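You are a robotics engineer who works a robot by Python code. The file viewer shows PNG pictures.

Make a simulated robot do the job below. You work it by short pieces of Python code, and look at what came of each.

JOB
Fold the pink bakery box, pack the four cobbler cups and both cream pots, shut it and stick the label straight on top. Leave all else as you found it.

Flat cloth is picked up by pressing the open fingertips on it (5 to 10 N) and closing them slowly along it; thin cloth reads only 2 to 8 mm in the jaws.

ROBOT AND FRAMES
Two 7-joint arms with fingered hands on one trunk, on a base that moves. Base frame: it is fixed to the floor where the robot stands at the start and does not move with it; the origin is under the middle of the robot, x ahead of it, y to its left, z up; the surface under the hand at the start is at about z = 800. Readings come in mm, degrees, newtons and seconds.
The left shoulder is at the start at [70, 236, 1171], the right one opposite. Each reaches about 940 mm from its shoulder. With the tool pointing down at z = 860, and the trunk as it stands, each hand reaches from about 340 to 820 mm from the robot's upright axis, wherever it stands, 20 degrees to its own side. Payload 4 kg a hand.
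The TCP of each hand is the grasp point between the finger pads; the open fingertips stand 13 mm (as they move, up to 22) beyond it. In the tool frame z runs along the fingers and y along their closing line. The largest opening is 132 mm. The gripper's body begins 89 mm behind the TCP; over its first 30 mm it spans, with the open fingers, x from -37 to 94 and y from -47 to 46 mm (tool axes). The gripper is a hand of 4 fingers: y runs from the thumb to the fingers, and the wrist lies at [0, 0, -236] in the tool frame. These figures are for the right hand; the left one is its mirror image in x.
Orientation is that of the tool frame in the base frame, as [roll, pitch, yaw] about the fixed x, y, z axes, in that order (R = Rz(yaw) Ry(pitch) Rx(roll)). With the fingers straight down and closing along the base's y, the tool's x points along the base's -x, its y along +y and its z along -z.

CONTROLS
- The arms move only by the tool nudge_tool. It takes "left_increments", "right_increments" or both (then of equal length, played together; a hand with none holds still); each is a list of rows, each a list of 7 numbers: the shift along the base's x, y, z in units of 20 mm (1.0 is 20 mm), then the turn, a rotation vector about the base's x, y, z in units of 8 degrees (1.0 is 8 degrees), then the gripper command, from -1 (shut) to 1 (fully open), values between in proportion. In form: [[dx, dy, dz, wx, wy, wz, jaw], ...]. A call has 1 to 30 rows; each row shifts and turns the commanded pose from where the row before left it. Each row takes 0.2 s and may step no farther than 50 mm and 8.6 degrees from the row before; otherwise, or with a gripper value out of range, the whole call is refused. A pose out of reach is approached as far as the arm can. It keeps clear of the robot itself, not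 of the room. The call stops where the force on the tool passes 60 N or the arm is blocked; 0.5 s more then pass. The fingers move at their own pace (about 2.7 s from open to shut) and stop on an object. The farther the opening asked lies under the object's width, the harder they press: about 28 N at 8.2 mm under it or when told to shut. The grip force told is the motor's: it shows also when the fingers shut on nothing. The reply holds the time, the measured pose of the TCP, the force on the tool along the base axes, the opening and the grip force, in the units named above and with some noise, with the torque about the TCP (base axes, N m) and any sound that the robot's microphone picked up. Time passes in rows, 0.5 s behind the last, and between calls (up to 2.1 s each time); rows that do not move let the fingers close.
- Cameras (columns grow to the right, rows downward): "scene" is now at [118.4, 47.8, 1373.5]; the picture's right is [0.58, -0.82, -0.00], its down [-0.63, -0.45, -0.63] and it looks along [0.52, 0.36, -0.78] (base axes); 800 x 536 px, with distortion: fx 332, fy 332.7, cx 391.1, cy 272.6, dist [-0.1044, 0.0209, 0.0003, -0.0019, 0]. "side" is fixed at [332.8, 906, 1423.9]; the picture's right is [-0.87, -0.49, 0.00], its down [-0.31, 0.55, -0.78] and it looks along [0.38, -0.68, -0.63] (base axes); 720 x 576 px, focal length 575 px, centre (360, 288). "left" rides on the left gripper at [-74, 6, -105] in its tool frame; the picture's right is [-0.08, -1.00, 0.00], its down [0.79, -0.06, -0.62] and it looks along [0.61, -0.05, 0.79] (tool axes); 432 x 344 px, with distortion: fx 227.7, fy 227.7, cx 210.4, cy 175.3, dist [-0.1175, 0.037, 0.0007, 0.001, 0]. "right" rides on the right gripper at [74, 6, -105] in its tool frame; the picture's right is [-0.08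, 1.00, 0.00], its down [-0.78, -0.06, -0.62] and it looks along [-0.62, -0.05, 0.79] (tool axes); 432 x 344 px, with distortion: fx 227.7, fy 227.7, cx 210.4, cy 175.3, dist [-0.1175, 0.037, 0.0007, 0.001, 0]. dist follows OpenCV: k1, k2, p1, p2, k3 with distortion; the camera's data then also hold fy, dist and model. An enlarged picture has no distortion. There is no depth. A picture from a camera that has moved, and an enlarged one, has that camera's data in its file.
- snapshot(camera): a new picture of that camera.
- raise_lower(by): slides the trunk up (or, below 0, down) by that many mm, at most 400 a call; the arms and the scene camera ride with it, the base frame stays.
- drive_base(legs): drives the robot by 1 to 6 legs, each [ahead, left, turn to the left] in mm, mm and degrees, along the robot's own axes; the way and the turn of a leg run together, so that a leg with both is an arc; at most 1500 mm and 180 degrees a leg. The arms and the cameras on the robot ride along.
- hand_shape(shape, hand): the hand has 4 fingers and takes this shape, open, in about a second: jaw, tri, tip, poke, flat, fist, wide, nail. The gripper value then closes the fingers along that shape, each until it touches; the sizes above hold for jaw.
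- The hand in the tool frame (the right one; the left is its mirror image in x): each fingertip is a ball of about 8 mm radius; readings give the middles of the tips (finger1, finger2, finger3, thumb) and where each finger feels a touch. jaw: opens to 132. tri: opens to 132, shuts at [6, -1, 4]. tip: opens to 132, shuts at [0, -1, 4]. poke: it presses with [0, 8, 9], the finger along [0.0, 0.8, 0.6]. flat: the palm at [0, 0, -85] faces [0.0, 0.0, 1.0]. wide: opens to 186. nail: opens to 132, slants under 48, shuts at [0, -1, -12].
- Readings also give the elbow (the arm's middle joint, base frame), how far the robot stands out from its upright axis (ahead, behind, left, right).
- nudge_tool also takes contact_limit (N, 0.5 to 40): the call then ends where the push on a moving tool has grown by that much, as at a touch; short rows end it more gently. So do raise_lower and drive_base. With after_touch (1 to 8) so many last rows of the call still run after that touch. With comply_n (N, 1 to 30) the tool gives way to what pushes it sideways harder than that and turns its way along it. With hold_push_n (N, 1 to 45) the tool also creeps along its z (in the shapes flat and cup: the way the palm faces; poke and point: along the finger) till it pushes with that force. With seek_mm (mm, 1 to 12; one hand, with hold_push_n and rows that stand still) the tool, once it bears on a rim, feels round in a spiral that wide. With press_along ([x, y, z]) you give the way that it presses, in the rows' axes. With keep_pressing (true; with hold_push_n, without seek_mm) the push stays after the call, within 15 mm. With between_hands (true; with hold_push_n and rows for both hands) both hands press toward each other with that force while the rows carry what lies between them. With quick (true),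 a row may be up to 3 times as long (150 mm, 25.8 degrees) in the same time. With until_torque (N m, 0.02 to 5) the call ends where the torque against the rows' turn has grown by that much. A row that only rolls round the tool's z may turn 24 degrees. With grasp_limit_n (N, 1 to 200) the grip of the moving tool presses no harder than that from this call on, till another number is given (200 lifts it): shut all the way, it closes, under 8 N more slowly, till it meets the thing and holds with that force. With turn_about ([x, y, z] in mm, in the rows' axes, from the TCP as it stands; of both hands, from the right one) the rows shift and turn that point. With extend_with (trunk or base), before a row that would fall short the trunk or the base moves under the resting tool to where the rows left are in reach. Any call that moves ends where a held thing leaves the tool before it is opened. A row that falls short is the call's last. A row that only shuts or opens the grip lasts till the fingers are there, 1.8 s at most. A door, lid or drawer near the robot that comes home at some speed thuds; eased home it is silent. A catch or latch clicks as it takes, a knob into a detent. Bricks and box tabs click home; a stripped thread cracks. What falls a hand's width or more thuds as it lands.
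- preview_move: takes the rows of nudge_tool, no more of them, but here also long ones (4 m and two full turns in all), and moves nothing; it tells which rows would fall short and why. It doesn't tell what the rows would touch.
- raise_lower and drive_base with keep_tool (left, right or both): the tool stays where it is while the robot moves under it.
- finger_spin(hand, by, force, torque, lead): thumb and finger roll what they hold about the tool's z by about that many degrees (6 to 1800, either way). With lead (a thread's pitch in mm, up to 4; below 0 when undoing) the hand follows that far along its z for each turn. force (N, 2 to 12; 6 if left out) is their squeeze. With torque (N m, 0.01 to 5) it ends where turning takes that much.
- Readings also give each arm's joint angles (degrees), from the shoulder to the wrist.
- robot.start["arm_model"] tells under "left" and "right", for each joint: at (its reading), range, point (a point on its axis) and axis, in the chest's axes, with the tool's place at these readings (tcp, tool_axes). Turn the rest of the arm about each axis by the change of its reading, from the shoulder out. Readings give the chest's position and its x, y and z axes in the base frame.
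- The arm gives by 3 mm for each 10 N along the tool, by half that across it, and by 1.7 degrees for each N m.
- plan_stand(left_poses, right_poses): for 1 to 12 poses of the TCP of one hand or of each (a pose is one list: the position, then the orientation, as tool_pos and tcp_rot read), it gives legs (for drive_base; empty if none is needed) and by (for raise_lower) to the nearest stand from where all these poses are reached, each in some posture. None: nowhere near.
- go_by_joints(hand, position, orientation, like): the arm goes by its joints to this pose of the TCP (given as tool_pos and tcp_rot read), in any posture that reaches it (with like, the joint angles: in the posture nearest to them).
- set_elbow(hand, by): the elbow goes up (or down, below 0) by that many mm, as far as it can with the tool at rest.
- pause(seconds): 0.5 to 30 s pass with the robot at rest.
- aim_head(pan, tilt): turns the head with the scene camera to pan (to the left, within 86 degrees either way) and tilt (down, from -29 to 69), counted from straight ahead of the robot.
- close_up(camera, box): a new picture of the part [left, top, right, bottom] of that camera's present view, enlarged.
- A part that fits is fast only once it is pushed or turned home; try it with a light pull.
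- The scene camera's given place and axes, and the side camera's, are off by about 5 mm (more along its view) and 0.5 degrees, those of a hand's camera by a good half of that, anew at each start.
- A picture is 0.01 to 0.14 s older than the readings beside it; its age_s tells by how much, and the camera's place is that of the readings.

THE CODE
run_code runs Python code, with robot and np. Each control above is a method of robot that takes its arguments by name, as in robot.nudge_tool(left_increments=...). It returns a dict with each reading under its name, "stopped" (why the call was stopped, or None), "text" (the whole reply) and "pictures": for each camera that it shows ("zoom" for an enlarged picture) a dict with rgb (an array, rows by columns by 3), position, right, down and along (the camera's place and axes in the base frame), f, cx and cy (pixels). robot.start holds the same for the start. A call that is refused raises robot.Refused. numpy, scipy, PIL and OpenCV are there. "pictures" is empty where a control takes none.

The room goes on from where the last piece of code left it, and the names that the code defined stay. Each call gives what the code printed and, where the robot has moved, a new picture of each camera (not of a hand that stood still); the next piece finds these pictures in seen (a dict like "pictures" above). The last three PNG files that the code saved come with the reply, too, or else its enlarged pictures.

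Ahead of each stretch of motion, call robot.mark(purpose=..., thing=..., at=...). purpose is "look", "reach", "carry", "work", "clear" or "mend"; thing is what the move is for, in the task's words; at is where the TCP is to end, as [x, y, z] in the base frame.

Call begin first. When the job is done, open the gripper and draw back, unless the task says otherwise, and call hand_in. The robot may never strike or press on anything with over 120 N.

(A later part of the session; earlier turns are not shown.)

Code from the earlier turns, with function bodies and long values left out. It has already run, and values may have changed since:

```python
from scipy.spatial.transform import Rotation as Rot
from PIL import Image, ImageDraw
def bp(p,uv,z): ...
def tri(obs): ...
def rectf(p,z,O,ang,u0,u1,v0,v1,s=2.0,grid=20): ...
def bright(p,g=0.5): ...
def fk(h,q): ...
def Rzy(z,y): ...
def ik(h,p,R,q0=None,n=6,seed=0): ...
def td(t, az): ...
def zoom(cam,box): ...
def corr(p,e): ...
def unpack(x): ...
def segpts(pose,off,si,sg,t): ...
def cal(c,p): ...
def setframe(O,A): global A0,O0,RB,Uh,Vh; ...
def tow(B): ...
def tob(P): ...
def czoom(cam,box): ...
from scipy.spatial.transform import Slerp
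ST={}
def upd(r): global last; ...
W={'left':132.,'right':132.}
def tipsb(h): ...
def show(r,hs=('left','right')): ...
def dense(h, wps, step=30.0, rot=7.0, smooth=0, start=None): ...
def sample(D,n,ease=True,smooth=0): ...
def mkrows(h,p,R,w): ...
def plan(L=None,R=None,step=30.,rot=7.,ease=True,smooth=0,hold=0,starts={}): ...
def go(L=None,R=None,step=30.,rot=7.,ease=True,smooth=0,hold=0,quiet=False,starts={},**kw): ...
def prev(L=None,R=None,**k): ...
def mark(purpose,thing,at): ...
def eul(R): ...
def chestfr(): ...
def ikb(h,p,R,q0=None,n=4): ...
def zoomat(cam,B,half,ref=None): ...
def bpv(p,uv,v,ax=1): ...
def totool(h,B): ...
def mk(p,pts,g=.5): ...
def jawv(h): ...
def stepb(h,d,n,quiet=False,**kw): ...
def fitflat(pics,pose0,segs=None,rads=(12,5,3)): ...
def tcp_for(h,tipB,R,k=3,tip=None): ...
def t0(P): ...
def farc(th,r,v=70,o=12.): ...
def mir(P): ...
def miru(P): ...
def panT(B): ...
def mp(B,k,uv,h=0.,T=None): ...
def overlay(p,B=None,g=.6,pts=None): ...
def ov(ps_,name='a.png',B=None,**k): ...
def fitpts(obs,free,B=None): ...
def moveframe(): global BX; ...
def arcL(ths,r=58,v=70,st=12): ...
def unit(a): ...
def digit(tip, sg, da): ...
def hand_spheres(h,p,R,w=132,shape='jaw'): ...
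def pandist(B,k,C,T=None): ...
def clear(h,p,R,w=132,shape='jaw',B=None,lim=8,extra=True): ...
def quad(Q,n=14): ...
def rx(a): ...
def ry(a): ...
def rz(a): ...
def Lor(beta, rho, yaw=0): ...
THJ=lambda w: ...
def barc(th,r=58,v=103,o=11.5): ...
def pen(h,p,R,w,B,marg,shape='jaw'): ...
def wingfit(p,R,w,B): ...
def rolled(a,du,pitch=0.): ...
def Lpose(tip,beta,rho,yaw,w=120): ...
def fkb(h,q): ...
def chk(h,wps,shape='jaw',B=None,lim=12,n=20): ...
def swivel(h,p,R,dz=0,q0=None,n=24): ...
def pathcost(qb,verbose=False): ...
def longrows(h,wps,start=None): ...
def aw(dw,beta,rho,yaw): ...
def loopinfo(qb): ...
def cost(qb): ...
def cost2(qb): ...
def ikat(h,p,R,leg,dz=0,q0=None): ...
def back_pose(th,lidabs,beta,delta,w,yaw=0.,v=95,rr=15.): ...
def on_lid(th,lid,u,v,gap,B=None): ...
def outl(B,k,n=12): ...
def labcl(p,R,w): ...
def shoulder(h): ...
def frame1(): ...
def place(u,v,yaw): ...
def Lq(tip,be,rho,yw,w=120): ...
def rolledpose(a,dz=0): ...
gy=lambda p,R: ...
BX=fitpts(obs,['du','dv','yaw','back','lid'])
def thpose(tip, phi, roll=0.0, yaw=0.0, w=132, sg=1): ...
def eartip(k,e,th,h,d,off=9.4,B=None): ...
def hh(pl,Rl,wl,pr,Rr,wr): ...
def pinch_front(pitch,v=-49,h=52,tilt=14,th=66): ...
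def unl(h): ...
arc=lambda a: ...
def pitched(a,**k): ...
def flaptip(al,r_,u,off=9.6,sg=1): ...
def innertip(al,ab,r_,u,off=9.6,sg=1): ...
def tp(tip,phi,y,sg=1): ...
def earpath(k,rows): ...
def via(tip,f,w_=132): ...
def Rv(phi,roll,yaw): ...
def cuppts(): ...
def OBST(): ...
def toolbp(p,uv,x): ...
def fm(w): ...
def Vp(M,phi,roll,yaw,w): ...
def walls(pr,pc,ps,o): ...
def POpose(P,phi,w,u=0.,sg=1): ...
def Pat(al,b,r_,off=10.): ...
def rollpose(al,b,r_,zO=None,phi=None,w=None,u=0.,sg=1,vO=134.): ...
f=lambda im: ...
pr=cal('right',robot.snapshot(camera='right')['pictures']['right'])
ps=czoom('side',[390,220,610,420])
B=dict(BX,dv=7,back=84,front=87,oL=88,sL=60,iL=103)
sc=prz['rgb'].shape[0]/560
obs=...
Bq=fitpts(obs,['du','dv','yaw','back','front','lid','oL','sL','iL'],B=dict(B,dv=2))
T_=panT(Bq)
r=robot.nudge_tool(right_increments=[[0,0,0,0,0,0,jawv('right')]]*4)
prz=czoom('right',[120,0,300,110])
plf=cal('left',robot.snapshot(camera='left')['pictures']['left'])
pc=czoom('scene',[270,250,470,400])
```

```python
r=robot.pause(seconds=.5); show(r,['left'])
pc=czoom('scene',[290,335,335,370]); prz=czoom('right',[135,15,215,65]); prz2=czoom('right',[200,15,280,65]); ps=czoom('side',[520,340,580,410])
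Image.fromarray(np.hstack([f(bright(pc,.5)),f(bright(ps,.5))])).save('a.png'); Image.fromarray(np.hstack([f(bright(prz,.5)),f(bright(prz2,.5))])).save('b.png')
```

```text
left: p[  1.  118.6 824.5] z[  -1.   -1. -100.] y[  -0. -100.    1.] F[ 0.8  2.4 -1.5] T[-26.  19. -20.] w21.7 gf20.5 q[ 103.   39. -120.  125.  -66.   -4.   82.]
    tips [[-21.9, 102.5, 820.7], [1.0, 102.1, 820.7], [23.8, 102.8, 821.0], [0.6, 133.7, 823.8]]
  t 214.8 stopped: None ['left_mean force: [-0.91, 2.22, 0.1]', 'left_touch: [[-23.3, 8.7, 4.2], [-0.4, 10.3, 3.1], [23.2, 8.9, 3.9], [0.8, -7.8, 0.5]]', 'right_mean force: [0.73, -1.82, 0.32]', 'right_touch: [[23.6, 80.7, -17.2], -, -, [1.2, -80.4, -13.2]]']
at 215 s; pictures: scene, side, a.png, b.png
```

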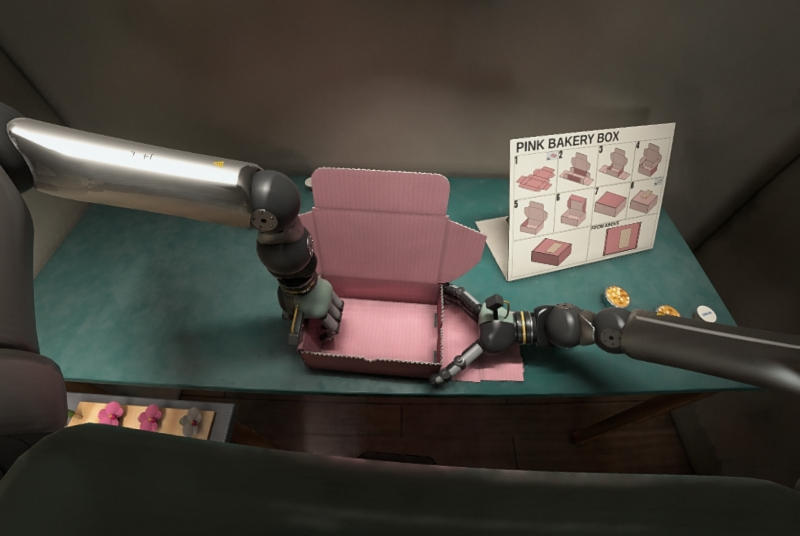

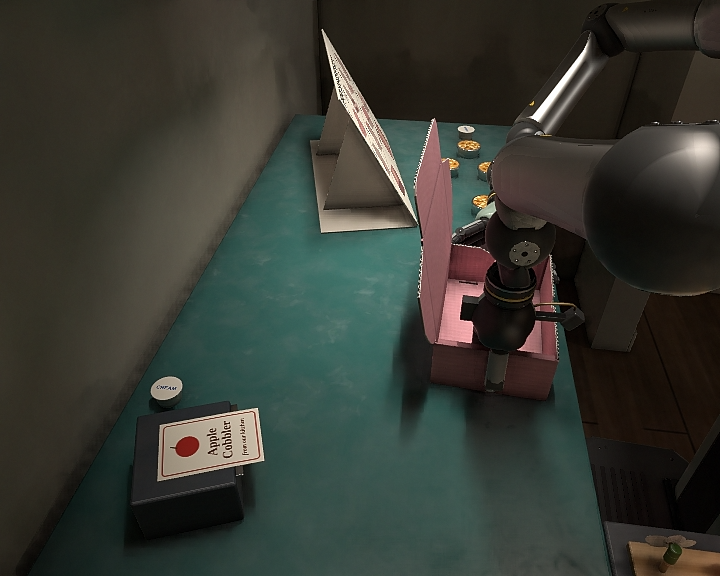

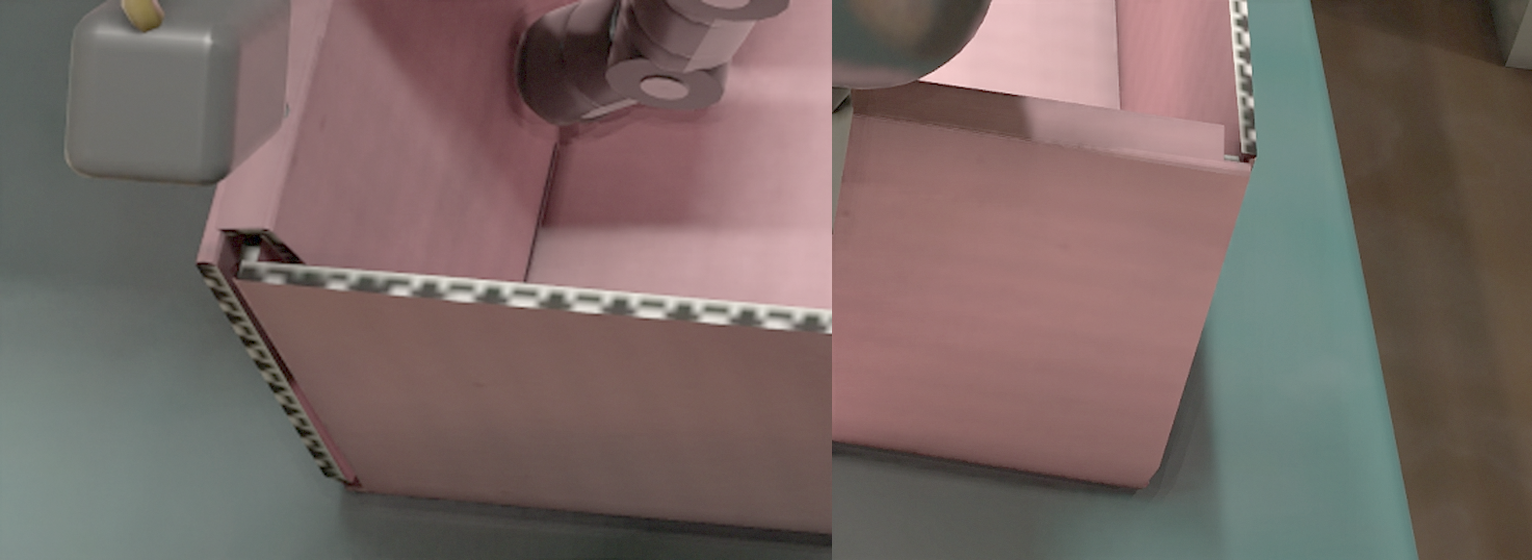

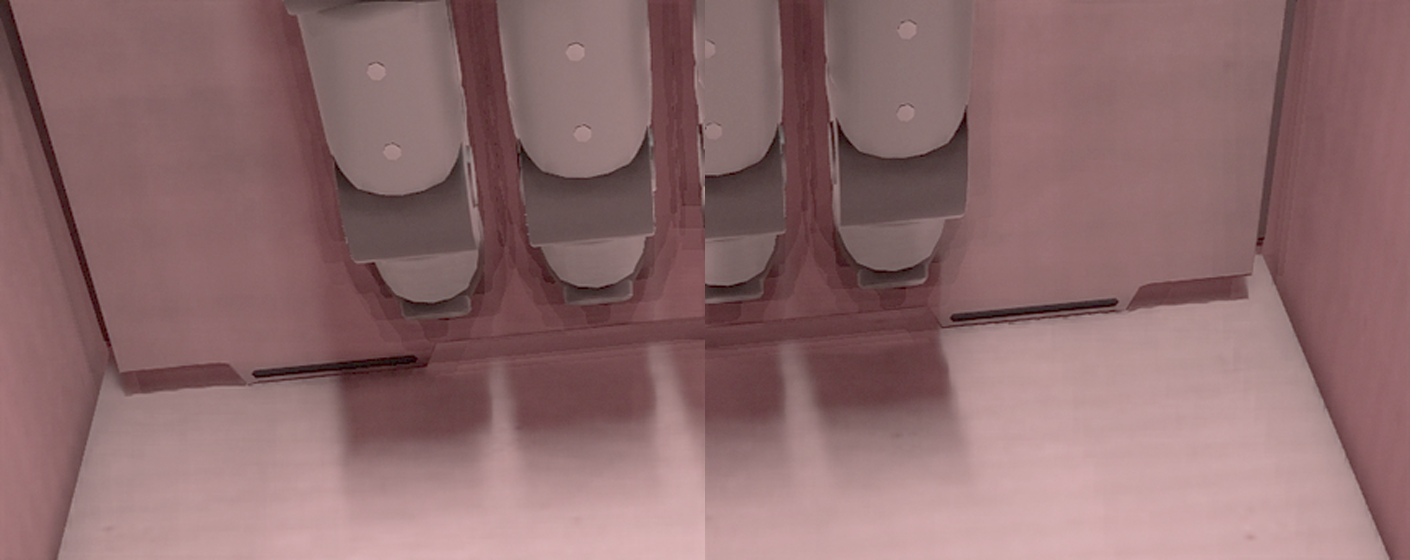

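```python
s=ST['left']; W['left']=0.
mark('work','left inner wall of the pink bakery box',s['p']+[0,3,0])
r=go(L=[(s['p']+[0,3,0],rx(-14)@s['R'],0)],step=2,rot=3,hold=3,grasp_limit_n=28); show(r,['right']); print(r['left_fingertips'])
prz=czoom('right',[120,0,300,110]); pc=czoom('scene',[280,320,360,385])
Image.fromarray(np.hstack([f(bright(prz,.5)),f(bright(pc,.6))])).save('a.png')
```

```text
left: p[  0.3 122.9 825.4] z[ -1. -25. -97.] y[ -0. -97.  25.] F[ 0.7  1.6 -0.5] T[ 80. -47.   0.] w12.9 gf28.4 q[ 101.   54. -119.  126.  -56.   -1.   68.]
    tips [[-22.6, 110.4, 824.9], [0.3, 110.1, 824.8], [22.9, 109.8, 823.8], [0.1, 131.4, 823.4]]
  t 216.7 stopped: None ['left_mean force: [-0.33, 1.72, -0.02]', 'left_touch: [[-23.4, 6.0, 2.8], [-0.1, 7.8, 2.4], [22.9, 7.1, 2.5], [1.2, -2.8, 1.5]]', 'right_mean force: [0.52, -1.61, 0.03]', 'right_touch: [[24.5, 80.9, -19.9], [0.6, 81.4, -13.5], -, [1.1, -79.9, -16.1]]', "left joints allow a turn about the tool's z of: [240.0, -100.0]"]
right: p[   1.2 -106.   834.5] z[  3.  96. -29.] y[100.  -3.   1.] F[-0.9 -1.1  0.5] T[28. 22.  0.] w164.3 gf0.3 q[  62.   61. -106.  112.   -4.   27.  136.]
    tips [[93.0, -108.8, 859.0], [92.1, -114.4, 837.2], [91.1, -120.6, 814.8], [-90.6, -110.2, 836.0]]
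  t 216.7 stopped: None ['left_mean force: [-0.33, 1.72, -0.02]', 'left_touch: [[-23.4, 6.0, 2.8], [-0.1, 7.8, 2.4], [22.9, 7.1, 2.5], [1.2, -2.8, 1.5]]', 'right_mean force: [0.52, -1.61, 0.03]', 'right_touch: [[24.5, 80.9, -19.9], [0.6, 81.4, -13.5], -, [1.1, -79.9, -16.1]]', "left joints allow a turn about the tool's z of: [240.0, -100.0]"]
[[-22.9, 12.0, 3.7], [0.0, 12.2, 3.8], [22.6, 12.3, 4.7], [-0.2, -8.8, -0.2]]
at 217 s; pictures: scene, left, side, a.png
```

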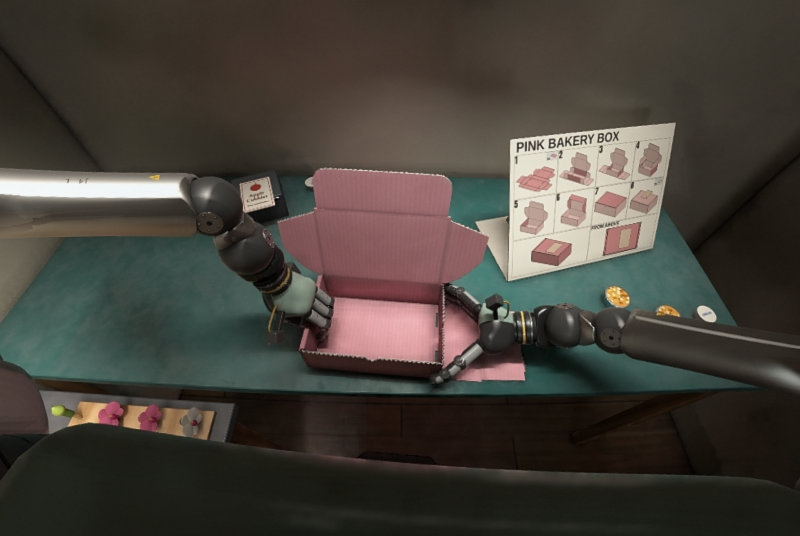

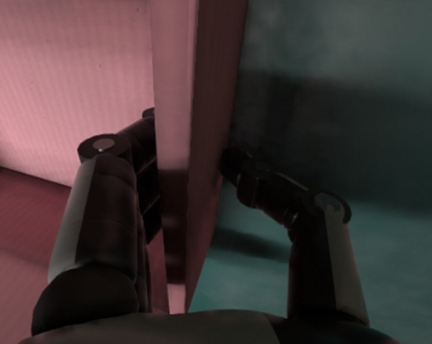

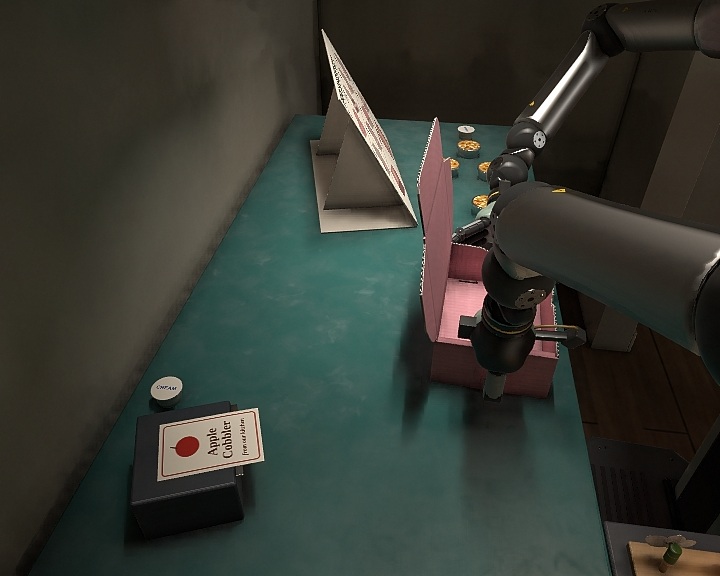

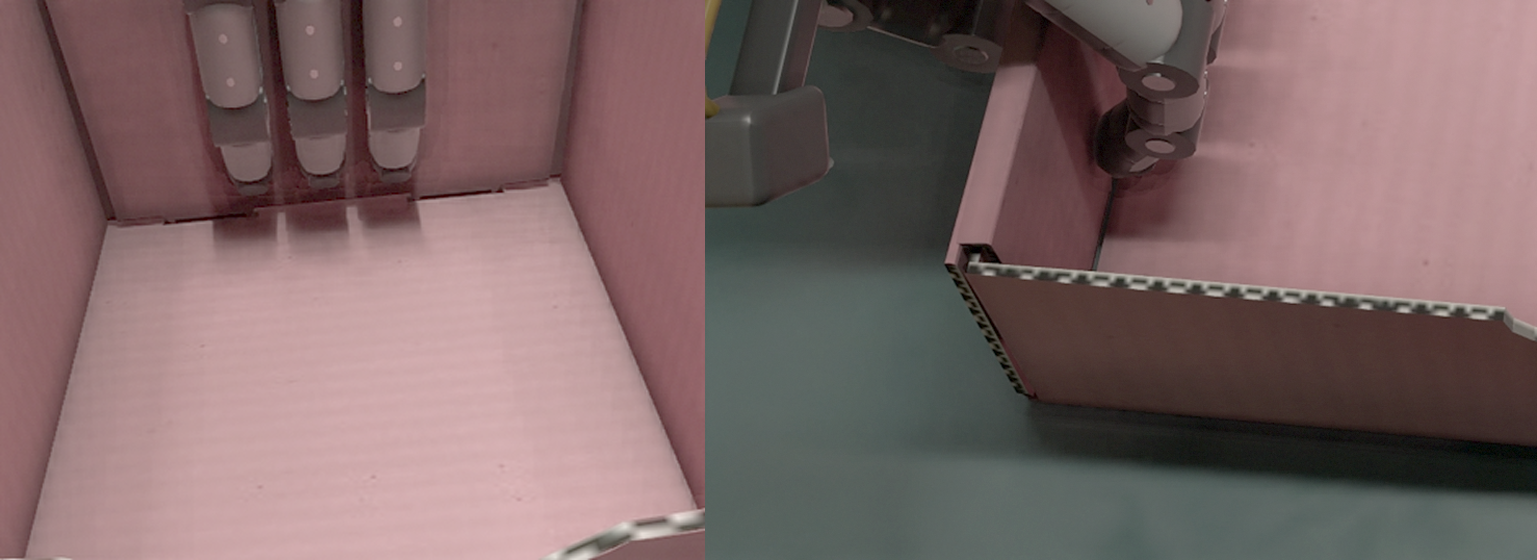

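```python
s=ST['left']
r=go(L=[(s['p']+[0,-1.5,-1.5],rx(22)@s['R'],0)],step=2,rot=4,hold=2); show(r,['right']); print(r['left_fingertips'])
prz=czoom('right',[135,15,215,65]); prz2=czoom('right',[200,15,280,65]); pc=czoom('scene',[290,335,335,370])
Image.fromarray(np.hstack([f(bright(prz,.5)),f(bright(prz2,.5))])).save('a.png'); Image.fromarray(f(bright(pc,.5))).save('b.png')
```

```text
left: p[  1.2 120.7 823.9] z[ -0.  13. -99.] y[ -0. -99. -13.] F[-0.2 -0.8 -0.5] T[-88. -14.  20.] w10.7 gf28.3 q[ 103.   32. -120.  123.  -72.   -3.   89.]
    tips [[-21.6, 111.9, 819.7], [1.5, 111.2, 818.3], [24.0, 111.1, 819.3], [1.6, 131.2, 823.5]]
  t 219.2 stopped: None ['left_mean force: [-0.12, 0.58, 0.13]', 'left_touch: [[-22.8, 5.3, 2.8], [0.0, 5.1, 4.2], [22.8, 5.2, 4.6], [0.0, -4.6, 0.3]]', 'right_mean force: [0.17, -0.34, 0.06]', 'right_touch: [[23.2, 81.0, -19.0], [0.7, 80.4, -12.1], -, [0.8, -81.2, -14.5]]', "left joints allow a turn about the tool's z of: [260.0, -80.0]"]
right: p[   0.5 -105.6  832.7] z[  3.  96. -29.] y[100.  -3.   1.] F[-0.7  0.8  0.1] T[31. 32. 20.] w164.1 gf0.7 q[  62.   61. -106.  112.   -4.   27.  136.]
    tips [[92.2, -108.2, 857.2], [91.4, -113.9, 835.4], [90.4, -120.1, 813.1], [-91.4, -110.0, 834.2]]
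  t 219.2 stopped: None ['left_mean force: [-0.12, 0.58, 0.13]', 'left_touch: [[-22.8, 5.3, 2.8], [0.0, 5.1, 4.2], [22.8, 5.2, 4.6], [0.0, -4.6, 0.3]]', 'right_mean force: [0.17, -0.34, 0.06]', 'right_touch: [[23.2, 81.0, -19.0], [0.7, 80.4, -12.1], -, [0.8, -81.2, -14.5]]', "left joints allow a turn about the tool's z of: [260.0, -80.0]"]
[[-22.8, 9.3, 3.1], [0.3, 10.1, 4.3], [22.8, 10.1, 3.2], [0.4, -10.4, 1.8]]
at 219 s; pictures: scene, left, side, a.png, b.png
```

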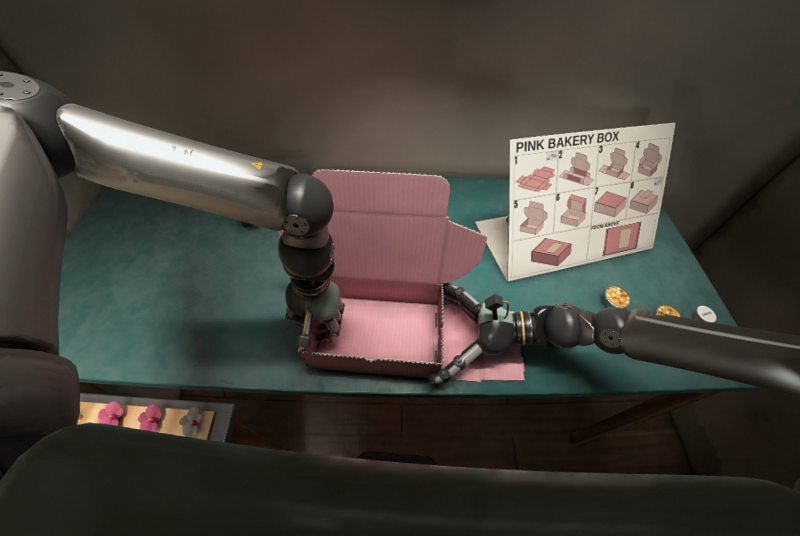

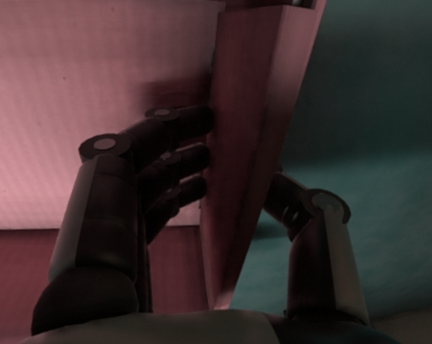

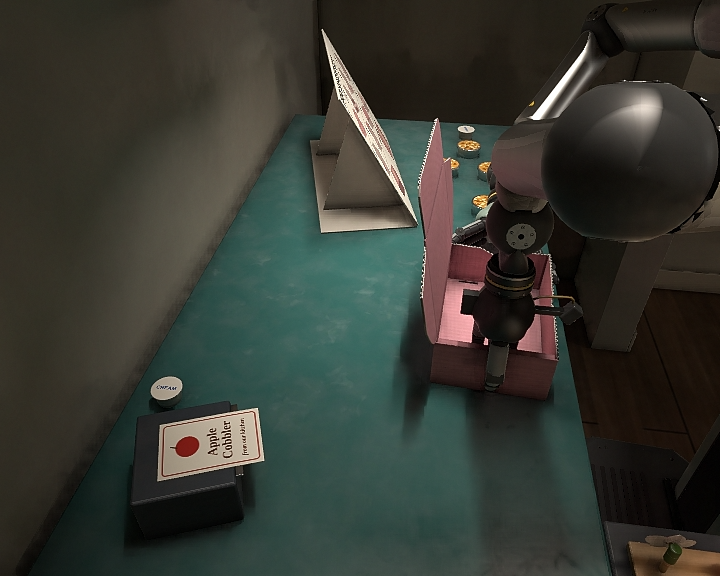

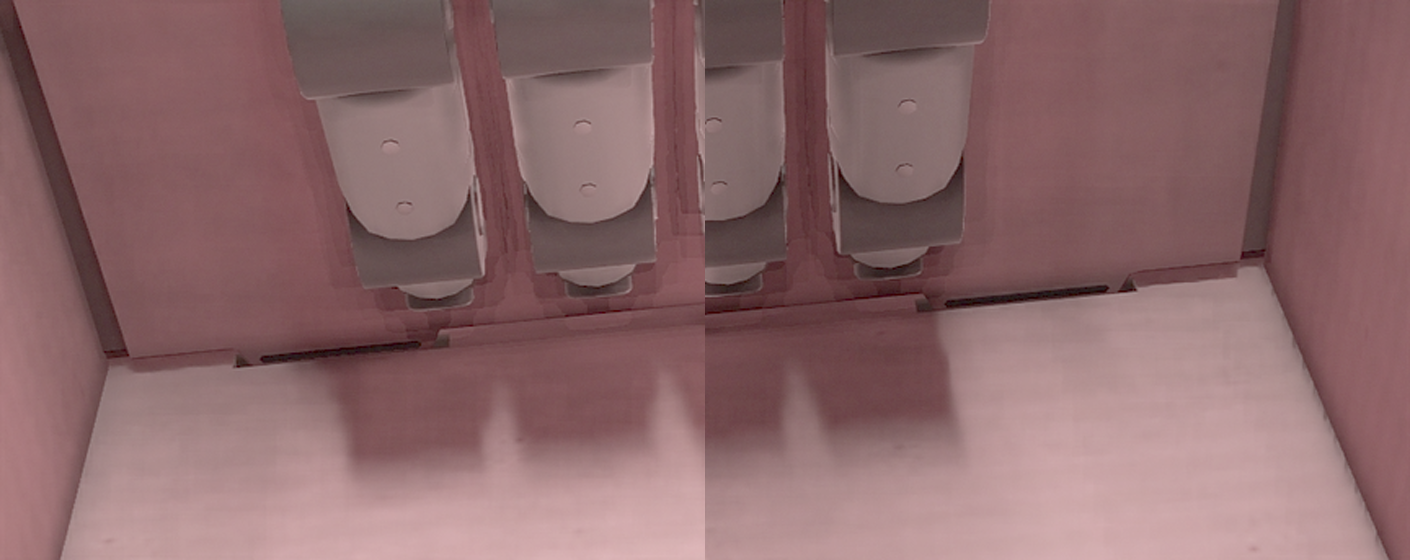

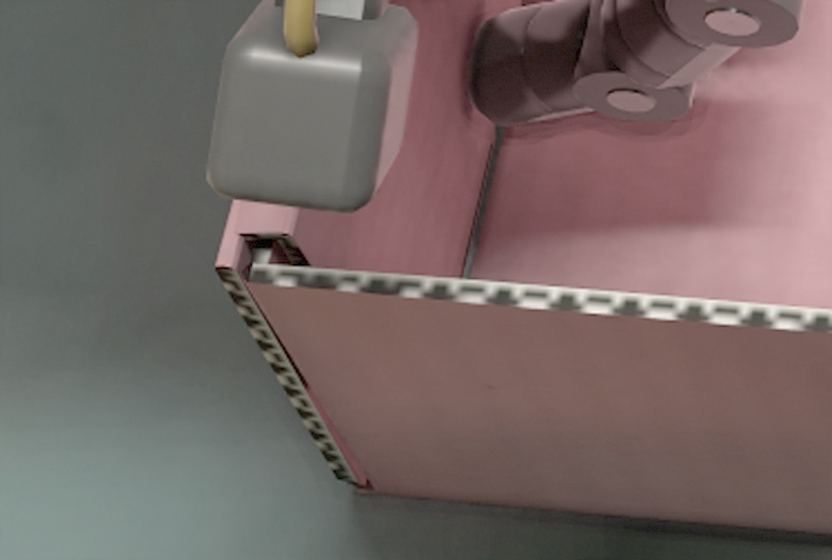

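```python
s=ST['left']; Rvl=rx(90)@Rzy([0,-1,0],[0,0,1])
mark('work','top of the left wall of the pink bakery box',[1,139,896])
W['left']=8.
r=go(L=[(s['p']+[0,0,1],s['R'],26),([1,121,850],Rvl,26),([1,124,897],Rvl,26),([1,139,901],Rvl,26,14)],step=25,ease=False); show(r,['right'])
prz=czoom('right',[135,15,215,65]); prz2=czoom('right',[200,15,280,65]); pl=cal('left',robot.snapshot(camera='left')['pictures']['left'])
Image.fromarray(np.hstack([f(bright(prz,.5)),f(bright(prz2,.5))])).save('a.png')
```

```text
left: p[ -1.6 141.3 899.1] z[  -1.    0. -100.] y[  -0. -100.   -0.] F[-0.3 -0.1 -0.3] T[25. 13. 20.] w27.1 gf0.1 q[ 113.   45. -116.  130.  -73.    6.   83.]
    tips [[-24.2, 121.4, 894.7], [-1.8, 120.1, 894.2], [20.7, 120.1, 894.4], [-1.5, 164.0, 895.4]]
  t 221.5 stopped: None ['right_touch: [[23.8, 81.7, -17.6], -, -, [1.4, -81.0, -15.1]]', "left joints allow a turn about the tool's z of: [260.0, -90.0]", 'heard: click, click']
right: p[   0.7 -105.5  832.7] z[  3.  96. -29.] y[100.  -3.   0.] F[-1.2  0.7  0.2] T[ 19.  26. -20.] w163.4 gf1.1 q[  62.   61. -106.  112.   -4.   27.  136.]
    tips [[92.3, -107.1, 857.1], [91.6, -113.7, 835.3], [90.6, -119.9, 813.0], [-91.2, -109.9, 834.3]]
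  t 221.5 stopped: None ['right_touch: [[23.8, 81.7, -17.6], -, -, [1.4, -81.0, -15.1]]', "left joints allow a turn about the tool's z of: [260.0, -90.0]", 'heard: click, click']
at 222 s; pictures: scene, left, side, a.png
```

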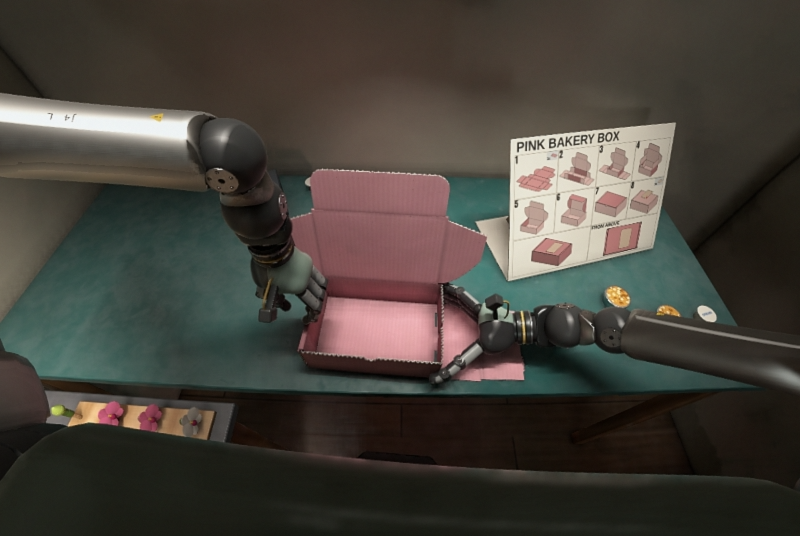

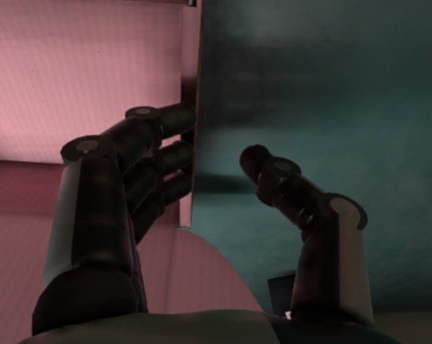

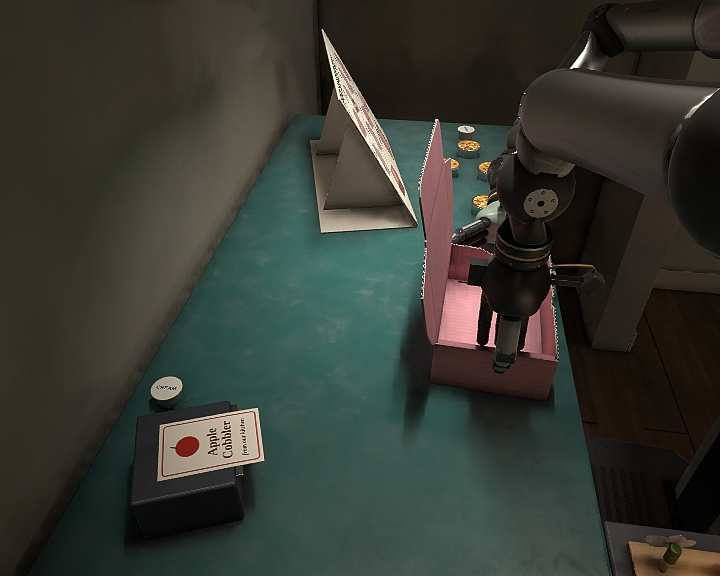

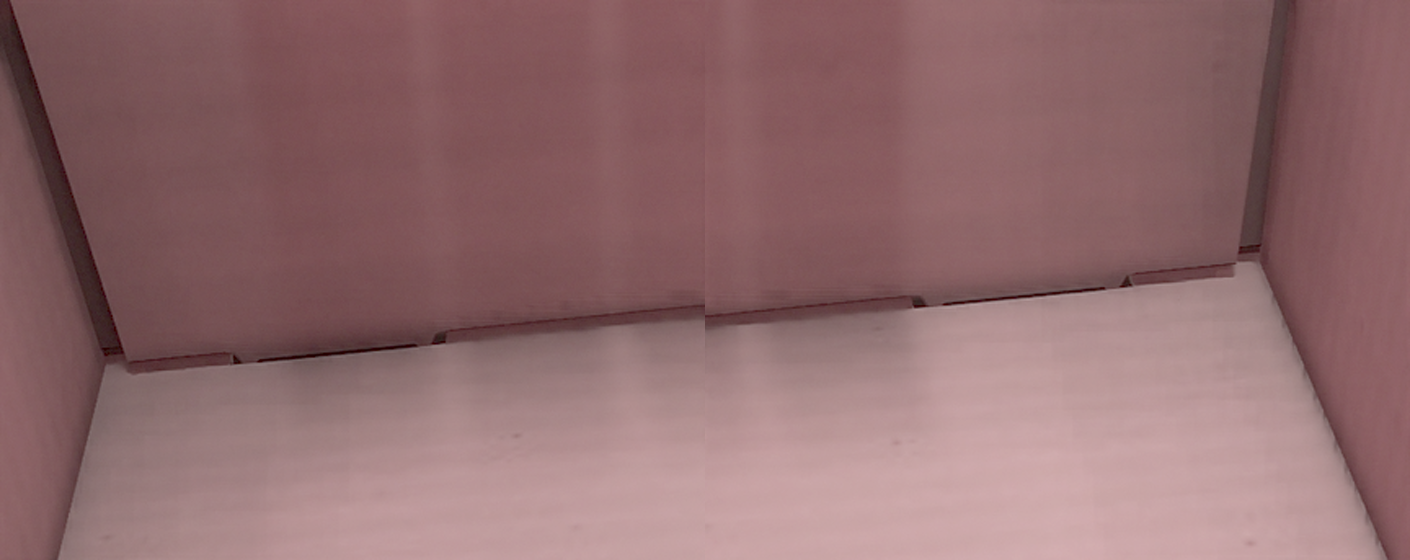

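```python
r=stepb('left',[0,-1.5,-3],2,quiet=True)
r=robot.nudge_tool(left_increments=[[0,0,0,0,0,0,jawv('left')]]*6,hold_push_n=16,keep_pressing=True); show(r,['left'])
pc=czoom('scene',[270,250,540,410]); ps=czoom('side',[390,200,620,420])
BX.update(oL=90.,sL=90.,iL=90.,back=89.,front=89.,eFL=90.,eBL=90.,dv=1.,yaw=-.5)
ov([pc,ps])
```

```text
left: p[ -1.1 137.5 892.9] z[   0.   -1. -100.] y[  -0. -100.    1.] F[-1.2 -1.6 12.7] T[-241. -227.  -40.] w26.8 gf0.1 q[ 111.   44. -116.  130.  -72.    5.   82.]
    tips [[-24.0, 115.9, 887.2], [-1.2, 116.3, 888.1], [22.3, 117.3, 888.5], [-0.9, 160.2, 889.1]]
  t 224.0 stopped: None ['left_mean force: [-0.65, -0.98, 12.31]', 'left_still pressing with: 16', 'left_touch: [[-23.2, 17.8, 12.4], [-0.2, 18.5, 12.0], [23.1, 17.8, 13.8], -]', 'right_mean force: [0.03, -0.03, -0.18]', 'right_touch: [[23.7, 81.0, -16.7], -, -, [0.9, -80.4, -13.2]]', "left joints allow a turn about the tool's z of: [260.0, -90.0]"]
at 224 s; pictures: scene, left, side, a.png
```

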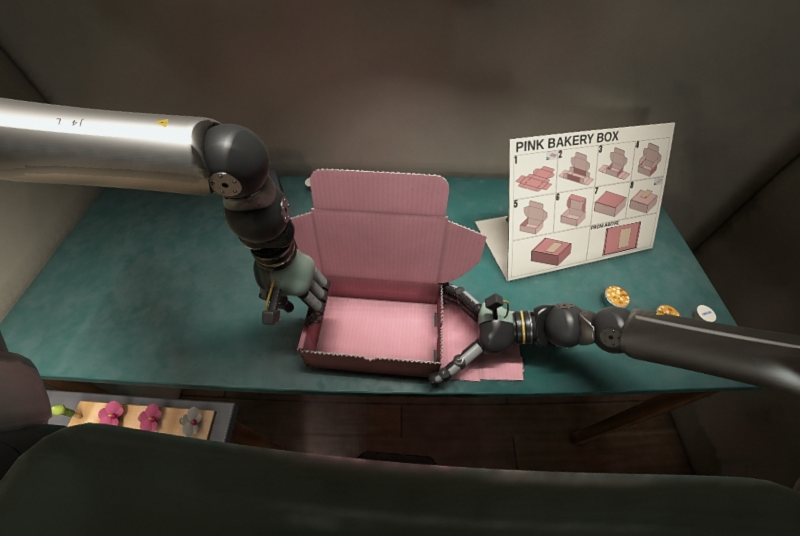

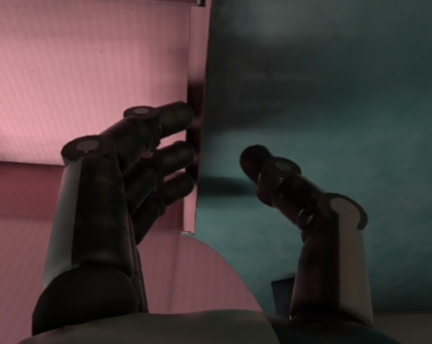

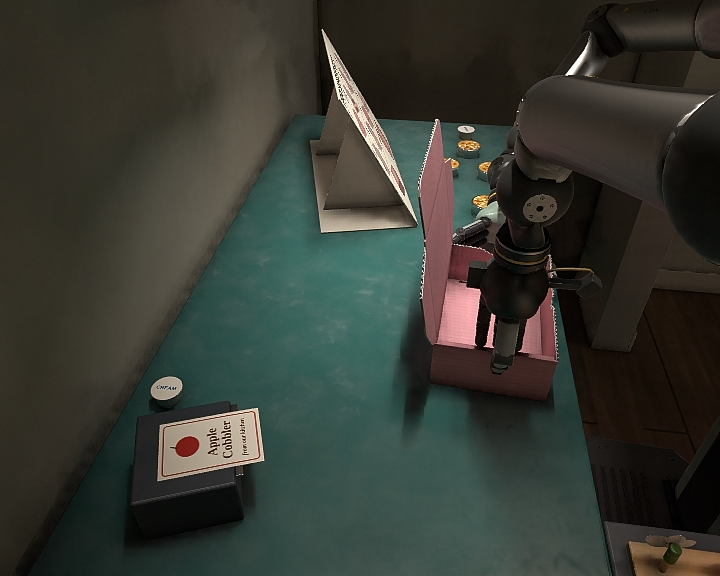

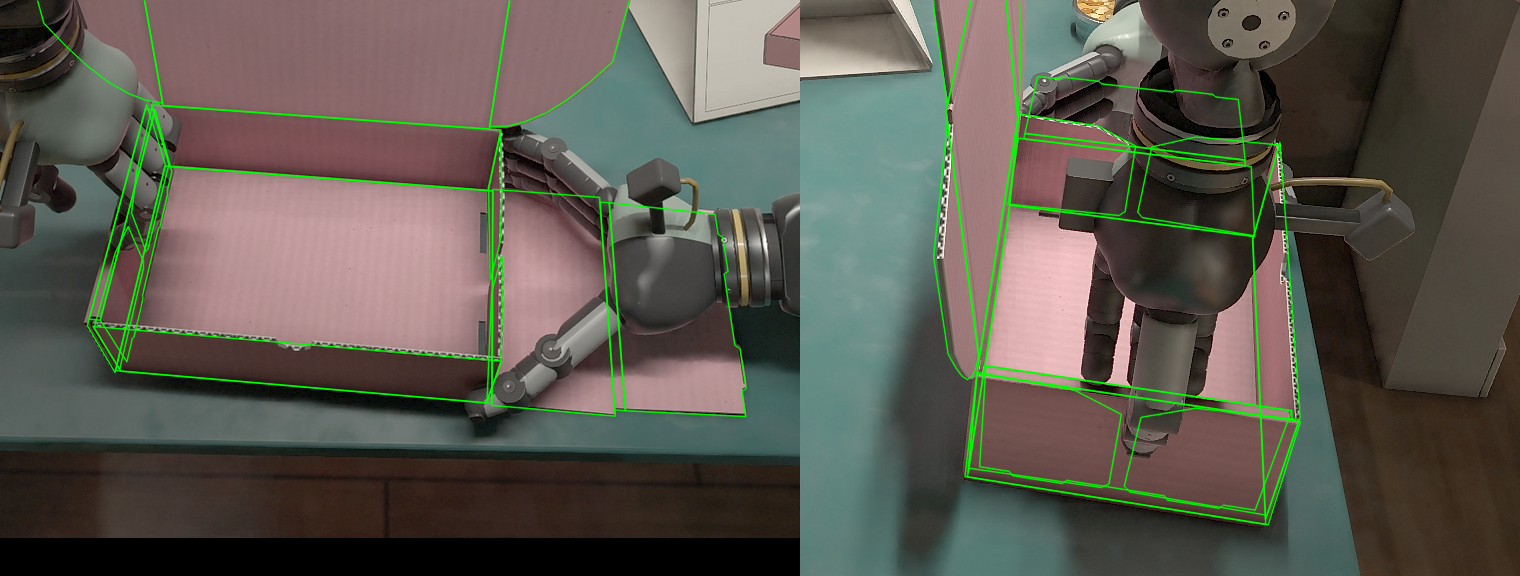

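```python
moveframe(); BX.update(back=86.,front=86.)
s=ST['right']; R0=s['R']; pF,RFl=thpose((-102,-254,811.5),5,0,0,sg=-1)
sl=Slerp([0,1],Rot.from_matrix(np.array([R0,RFl])))
Rw=[(s['p']+[0,-3,0],R0,180),(s['p']+[-3,-30,8],R0,178),(np.array([-24,-165,856.]),sl(.1).as_matrix(),145),via((-103,-205,838),.55),via((-102,-245,822),.9),(pF,RFl,132,14)]
p_,R_,w_=sample(dense('right',Rw),24); q=s['q']
for i in range(2,25,2):
    e,q=ikb('right',p_[i],R_[i].as_matrix(),q,1); print(p_[i].round(0),round(w_[i]),q.round(0),clear('right',p_[i],R_[i].as_matrix(),w_[i],lim=9))
prev(R=Rw,step=24)
```

```text
[   1. -109.  833.] 178 [ 42.  61. -79. 111. -20.  27. 130.] ['front:thd 2o', 'back:f+23d 0o', 'eFR:thd 2o', 'eBR:f+23d 0o', 'table:f-23d 7', 'cup1:wrist 30']
[  -4. -140.  843.] 174 [ 24.  61. -53. 111. -34.  28. 123.] []
[ -14. -153.  849.] 159 [ 13.  60. -39. 113. -41.  28. 116.] []
[ -24. -165.  856.] 145 [  9.  63. -36. 115. -39.  30. 112.] []
[ -32. -175.  867.] 142 [  6.  66. -35. 117. -36.  32. 103.] []
[ -40. -184.  877.] 138 [  4.  70. -35. 118. -31.  35.  94.] []
[ -47. -193.  887.] 135 [  5.  75. -40. 120. -24.  38.  86.] []
[ -56. -203.  896.] 132 [  8.  79. -45. 121. -18.  41.  77.] []
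[ -68. -216.  896.] 132 [  9.  82. -50. 120. -14.  45.  66.] []
[ -80. -230.  897.] 132 [  9.  84. -53. 120. -11.  48.  55.] []
[ -92. -243.  896.] 132 [  8.  86. -55. 119.  -9.  52.  44.] []
[-102. -251.  888.] 132 [  8.  86. -56. 117. -10.  55.  34.] ['table:thd 3']
every row is in reach
right fingertips at the last pose, as now bent (base frame): [[434.0, -44.0, 982.0], [456.0, -36.0, 980.0], [478.0, -29.0, 979.0], [461.0, -53.0, 798.0]]
at 224 s; pictures: scene, side
```

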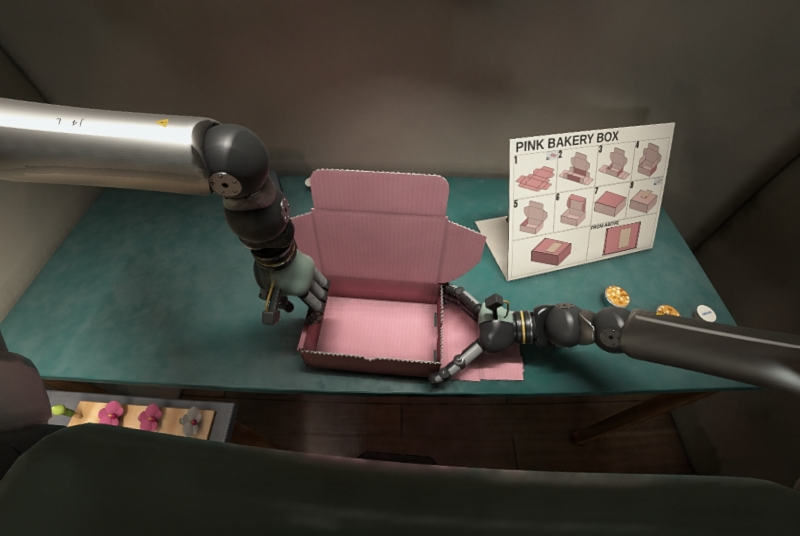

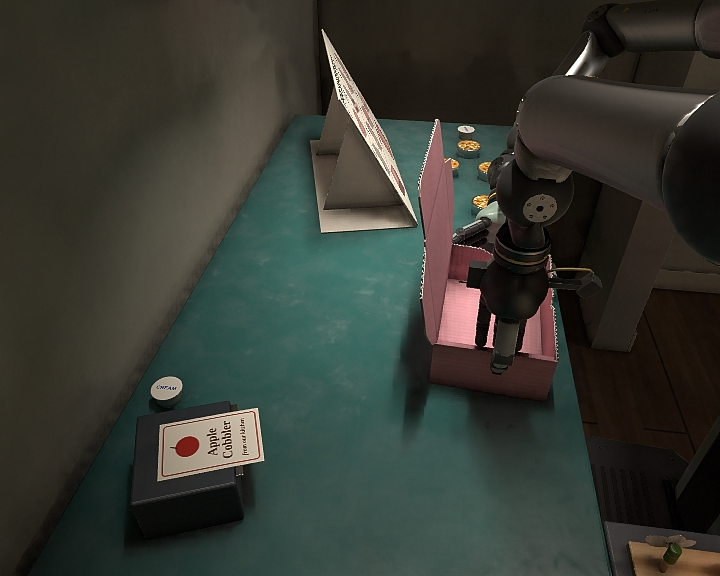

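```python
mark('reach','right side wall of the pink bakery box',pF)
Rw[-1]=(pF+[0,0,6],RFl,132)
r=go(R=Rw,step=24,smooth=1,ease=False); print(r['right_fingertips']); show(r,['left'])
pc=czoom('scene',[270,250,580,430]); ps=czoom('side',[390,200,620,420]); pr=cal('right',robot.snapshot(camera='right')['pictures']['right'])
ov([pc,ps]); ov([pr],name='b.png')
```

```text
right: p[-102.9 -251.6  896.8] z[ -0. 100.  -9.] y[  0.   9. 100.] F[-0.7 -0.7  0. ] T[-44.  -7.  40.] w131.9 gf0.1 q[  59.   88. -110.  119.   -4.   55.   36.]
    tips [[-126.4, -240.3, 970.4], [-102.7, -240.5, 970.1], [-80.2, -240.5, 969.4], [-102.4, -254.0, 820.4]]
  t 228.6 stopped: None ['left_still pressing with: 16', "right joints allow a turn about the tool's z of: [130.0, -200.0]"]
[[23.6, 74.3, 5.0], [-0.1, 74.0, 4.7], [-22.6, 73.3, 4.7], [-0.6, -76.3, 4.3]]
left: p[ -1.9 138.6 871.7] z[  -0.    0. -100.] y[   1. -100.   -0.] F[ 0.9 -0.6  0.4] T[  6.  19. -10.] w27.2 gf0.1 q[ 109.   44. -117.  129.  -71.    2.   82.]
    tips [[-24.8, 117.3, 866.7], [-1.9, 117.4, 866.8], [21.2, 117.5, 866.7], [-2.0, 161.3, 868.0]]
  t 228.6 stopped: None ['left_still pressing with: 16', "right joints allow a turn about the tool's z of: [130.0, -200.0]"]
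at 229 s; pictures: scene, right, left, side, a.png, b.png
```

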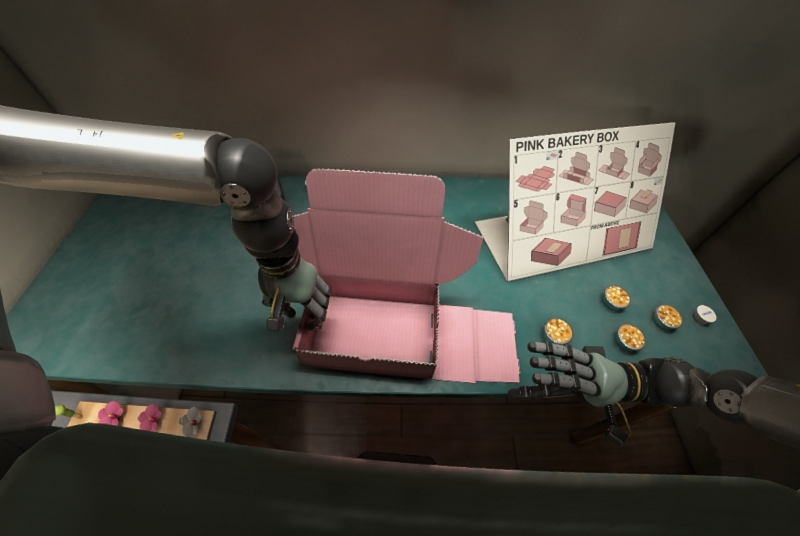

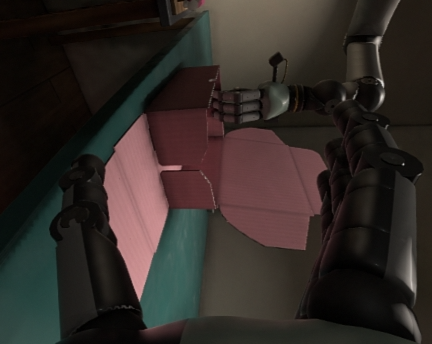

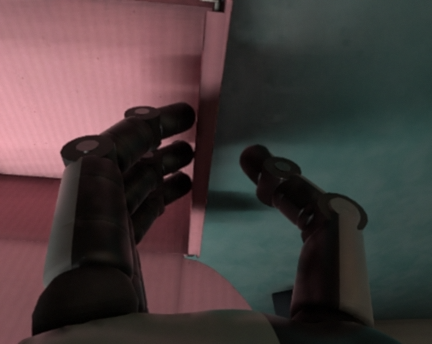

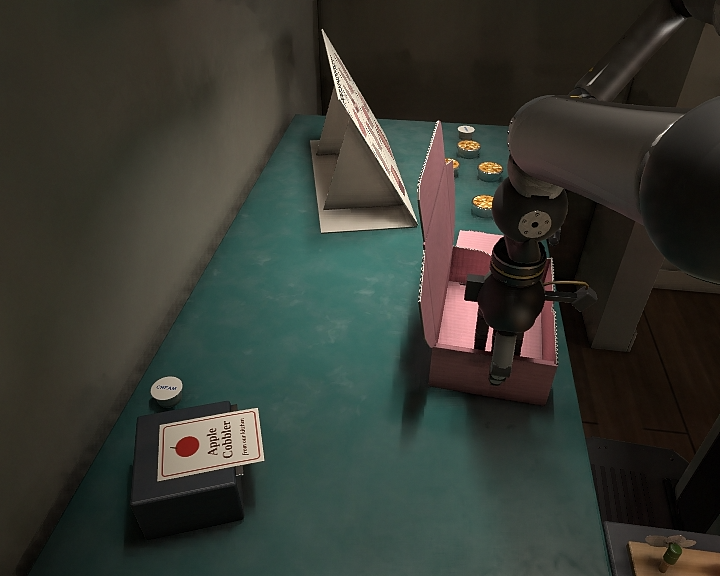

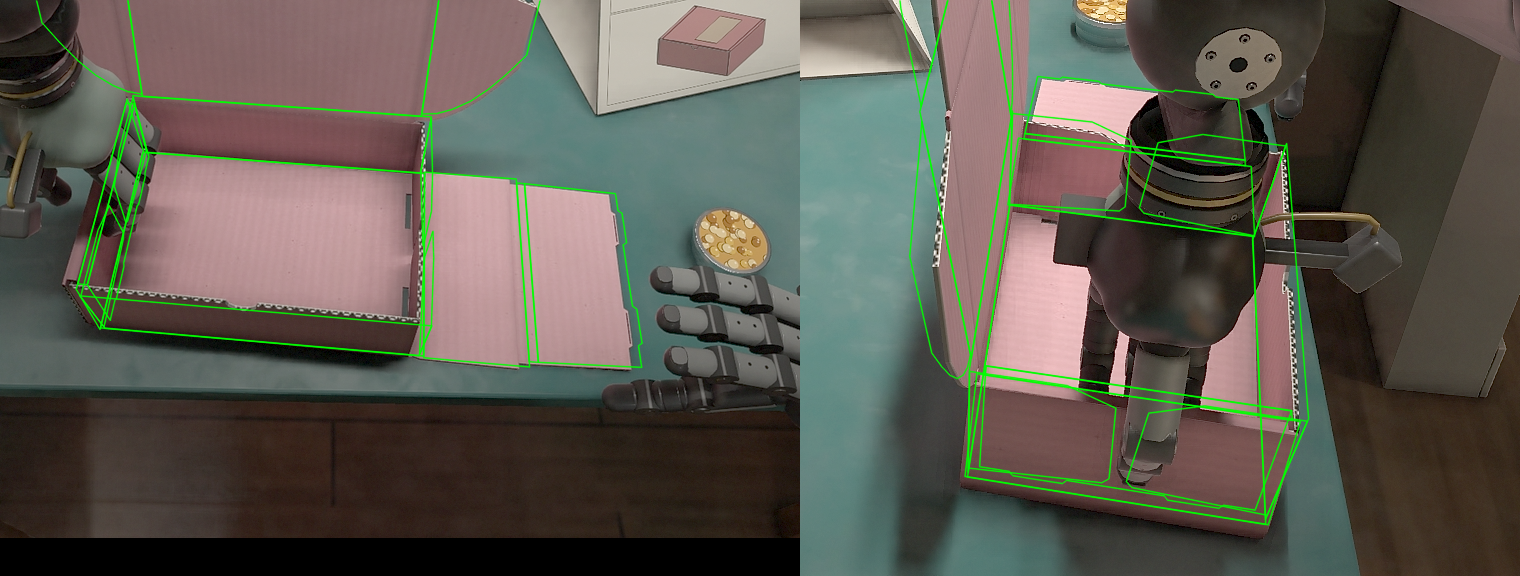

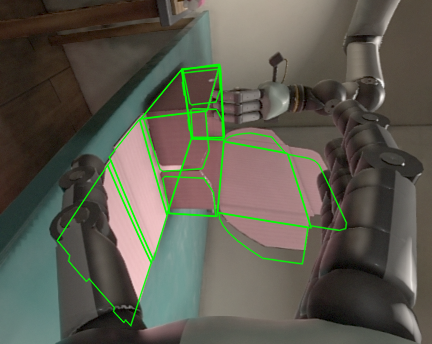

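```python
obs=[(pc,(423,121),'back',(157,-119.5)),(pc,(421,323),'front',(-157,-119.5)),(pc,(74,286),'front',(-157,119.5)),(pc,(408,194),'base',(58.5,-116.5,1.35)),(pc,(408,228),'base',(25.5,-116.5,1.35)),(pc,(630,368),'iR',(-73.3,-284)),(pc,(607,195),'iR',(73.3,-284)),(pc,(518,368),'oR',(-80.3,-201.3)),(pc,(510,179),'oR',(80.3,-201.3)),
(ps,(226,122),'back',(157,-119.5)),(ps,(483,152),'front',(-157,-119.5)),(ps,(497,431),'front',(-157,119.5)),(ps,(161,486),'oL',(80.3,123,-1.35)),(ps,(465,537),'oL',(-80.3,123,-1.35)),(ps,(170,388),'oL',(80.3,201.3,-1.35)),(ps,(136,266),'wL',(281,180.7)),(ps,(241,80),'iR',(73.3,-284))]
Bq=fitpts(obs,['du','dv','yaw','back','front','lid','oL'],B=dict(BX,dv=9,back=89,front=89))
BX.update(Bq); BX['oL']=90.; moveframe(); print(ST['left']['p'],tipsb('left'),tipsb('right')[3])
```

```text
{'du': 0.5, 'dv': 7.2, 'yaw': -0.6, 'back': 91.7, 'front': 88.5, 'lid': -11.6, 'oL': 87.5} res [3.1 2.2 3.2 1.2 0.3 1.5 0.7 0.3 1.5 3.1 1.4 1.8 0.8 0.4 0.1 0.  1.1]
[ -3.9 131.3 871.7] [[-26.5 109.8 866.7]
 [ -3.6 110.1 866.8]
 [ 19.4 110.5 866.7]
 [ -4.2 154.  868. ]] [-100.  -262.3  820.4]
at 229 s; pictures: none, as the robot has not moved
```

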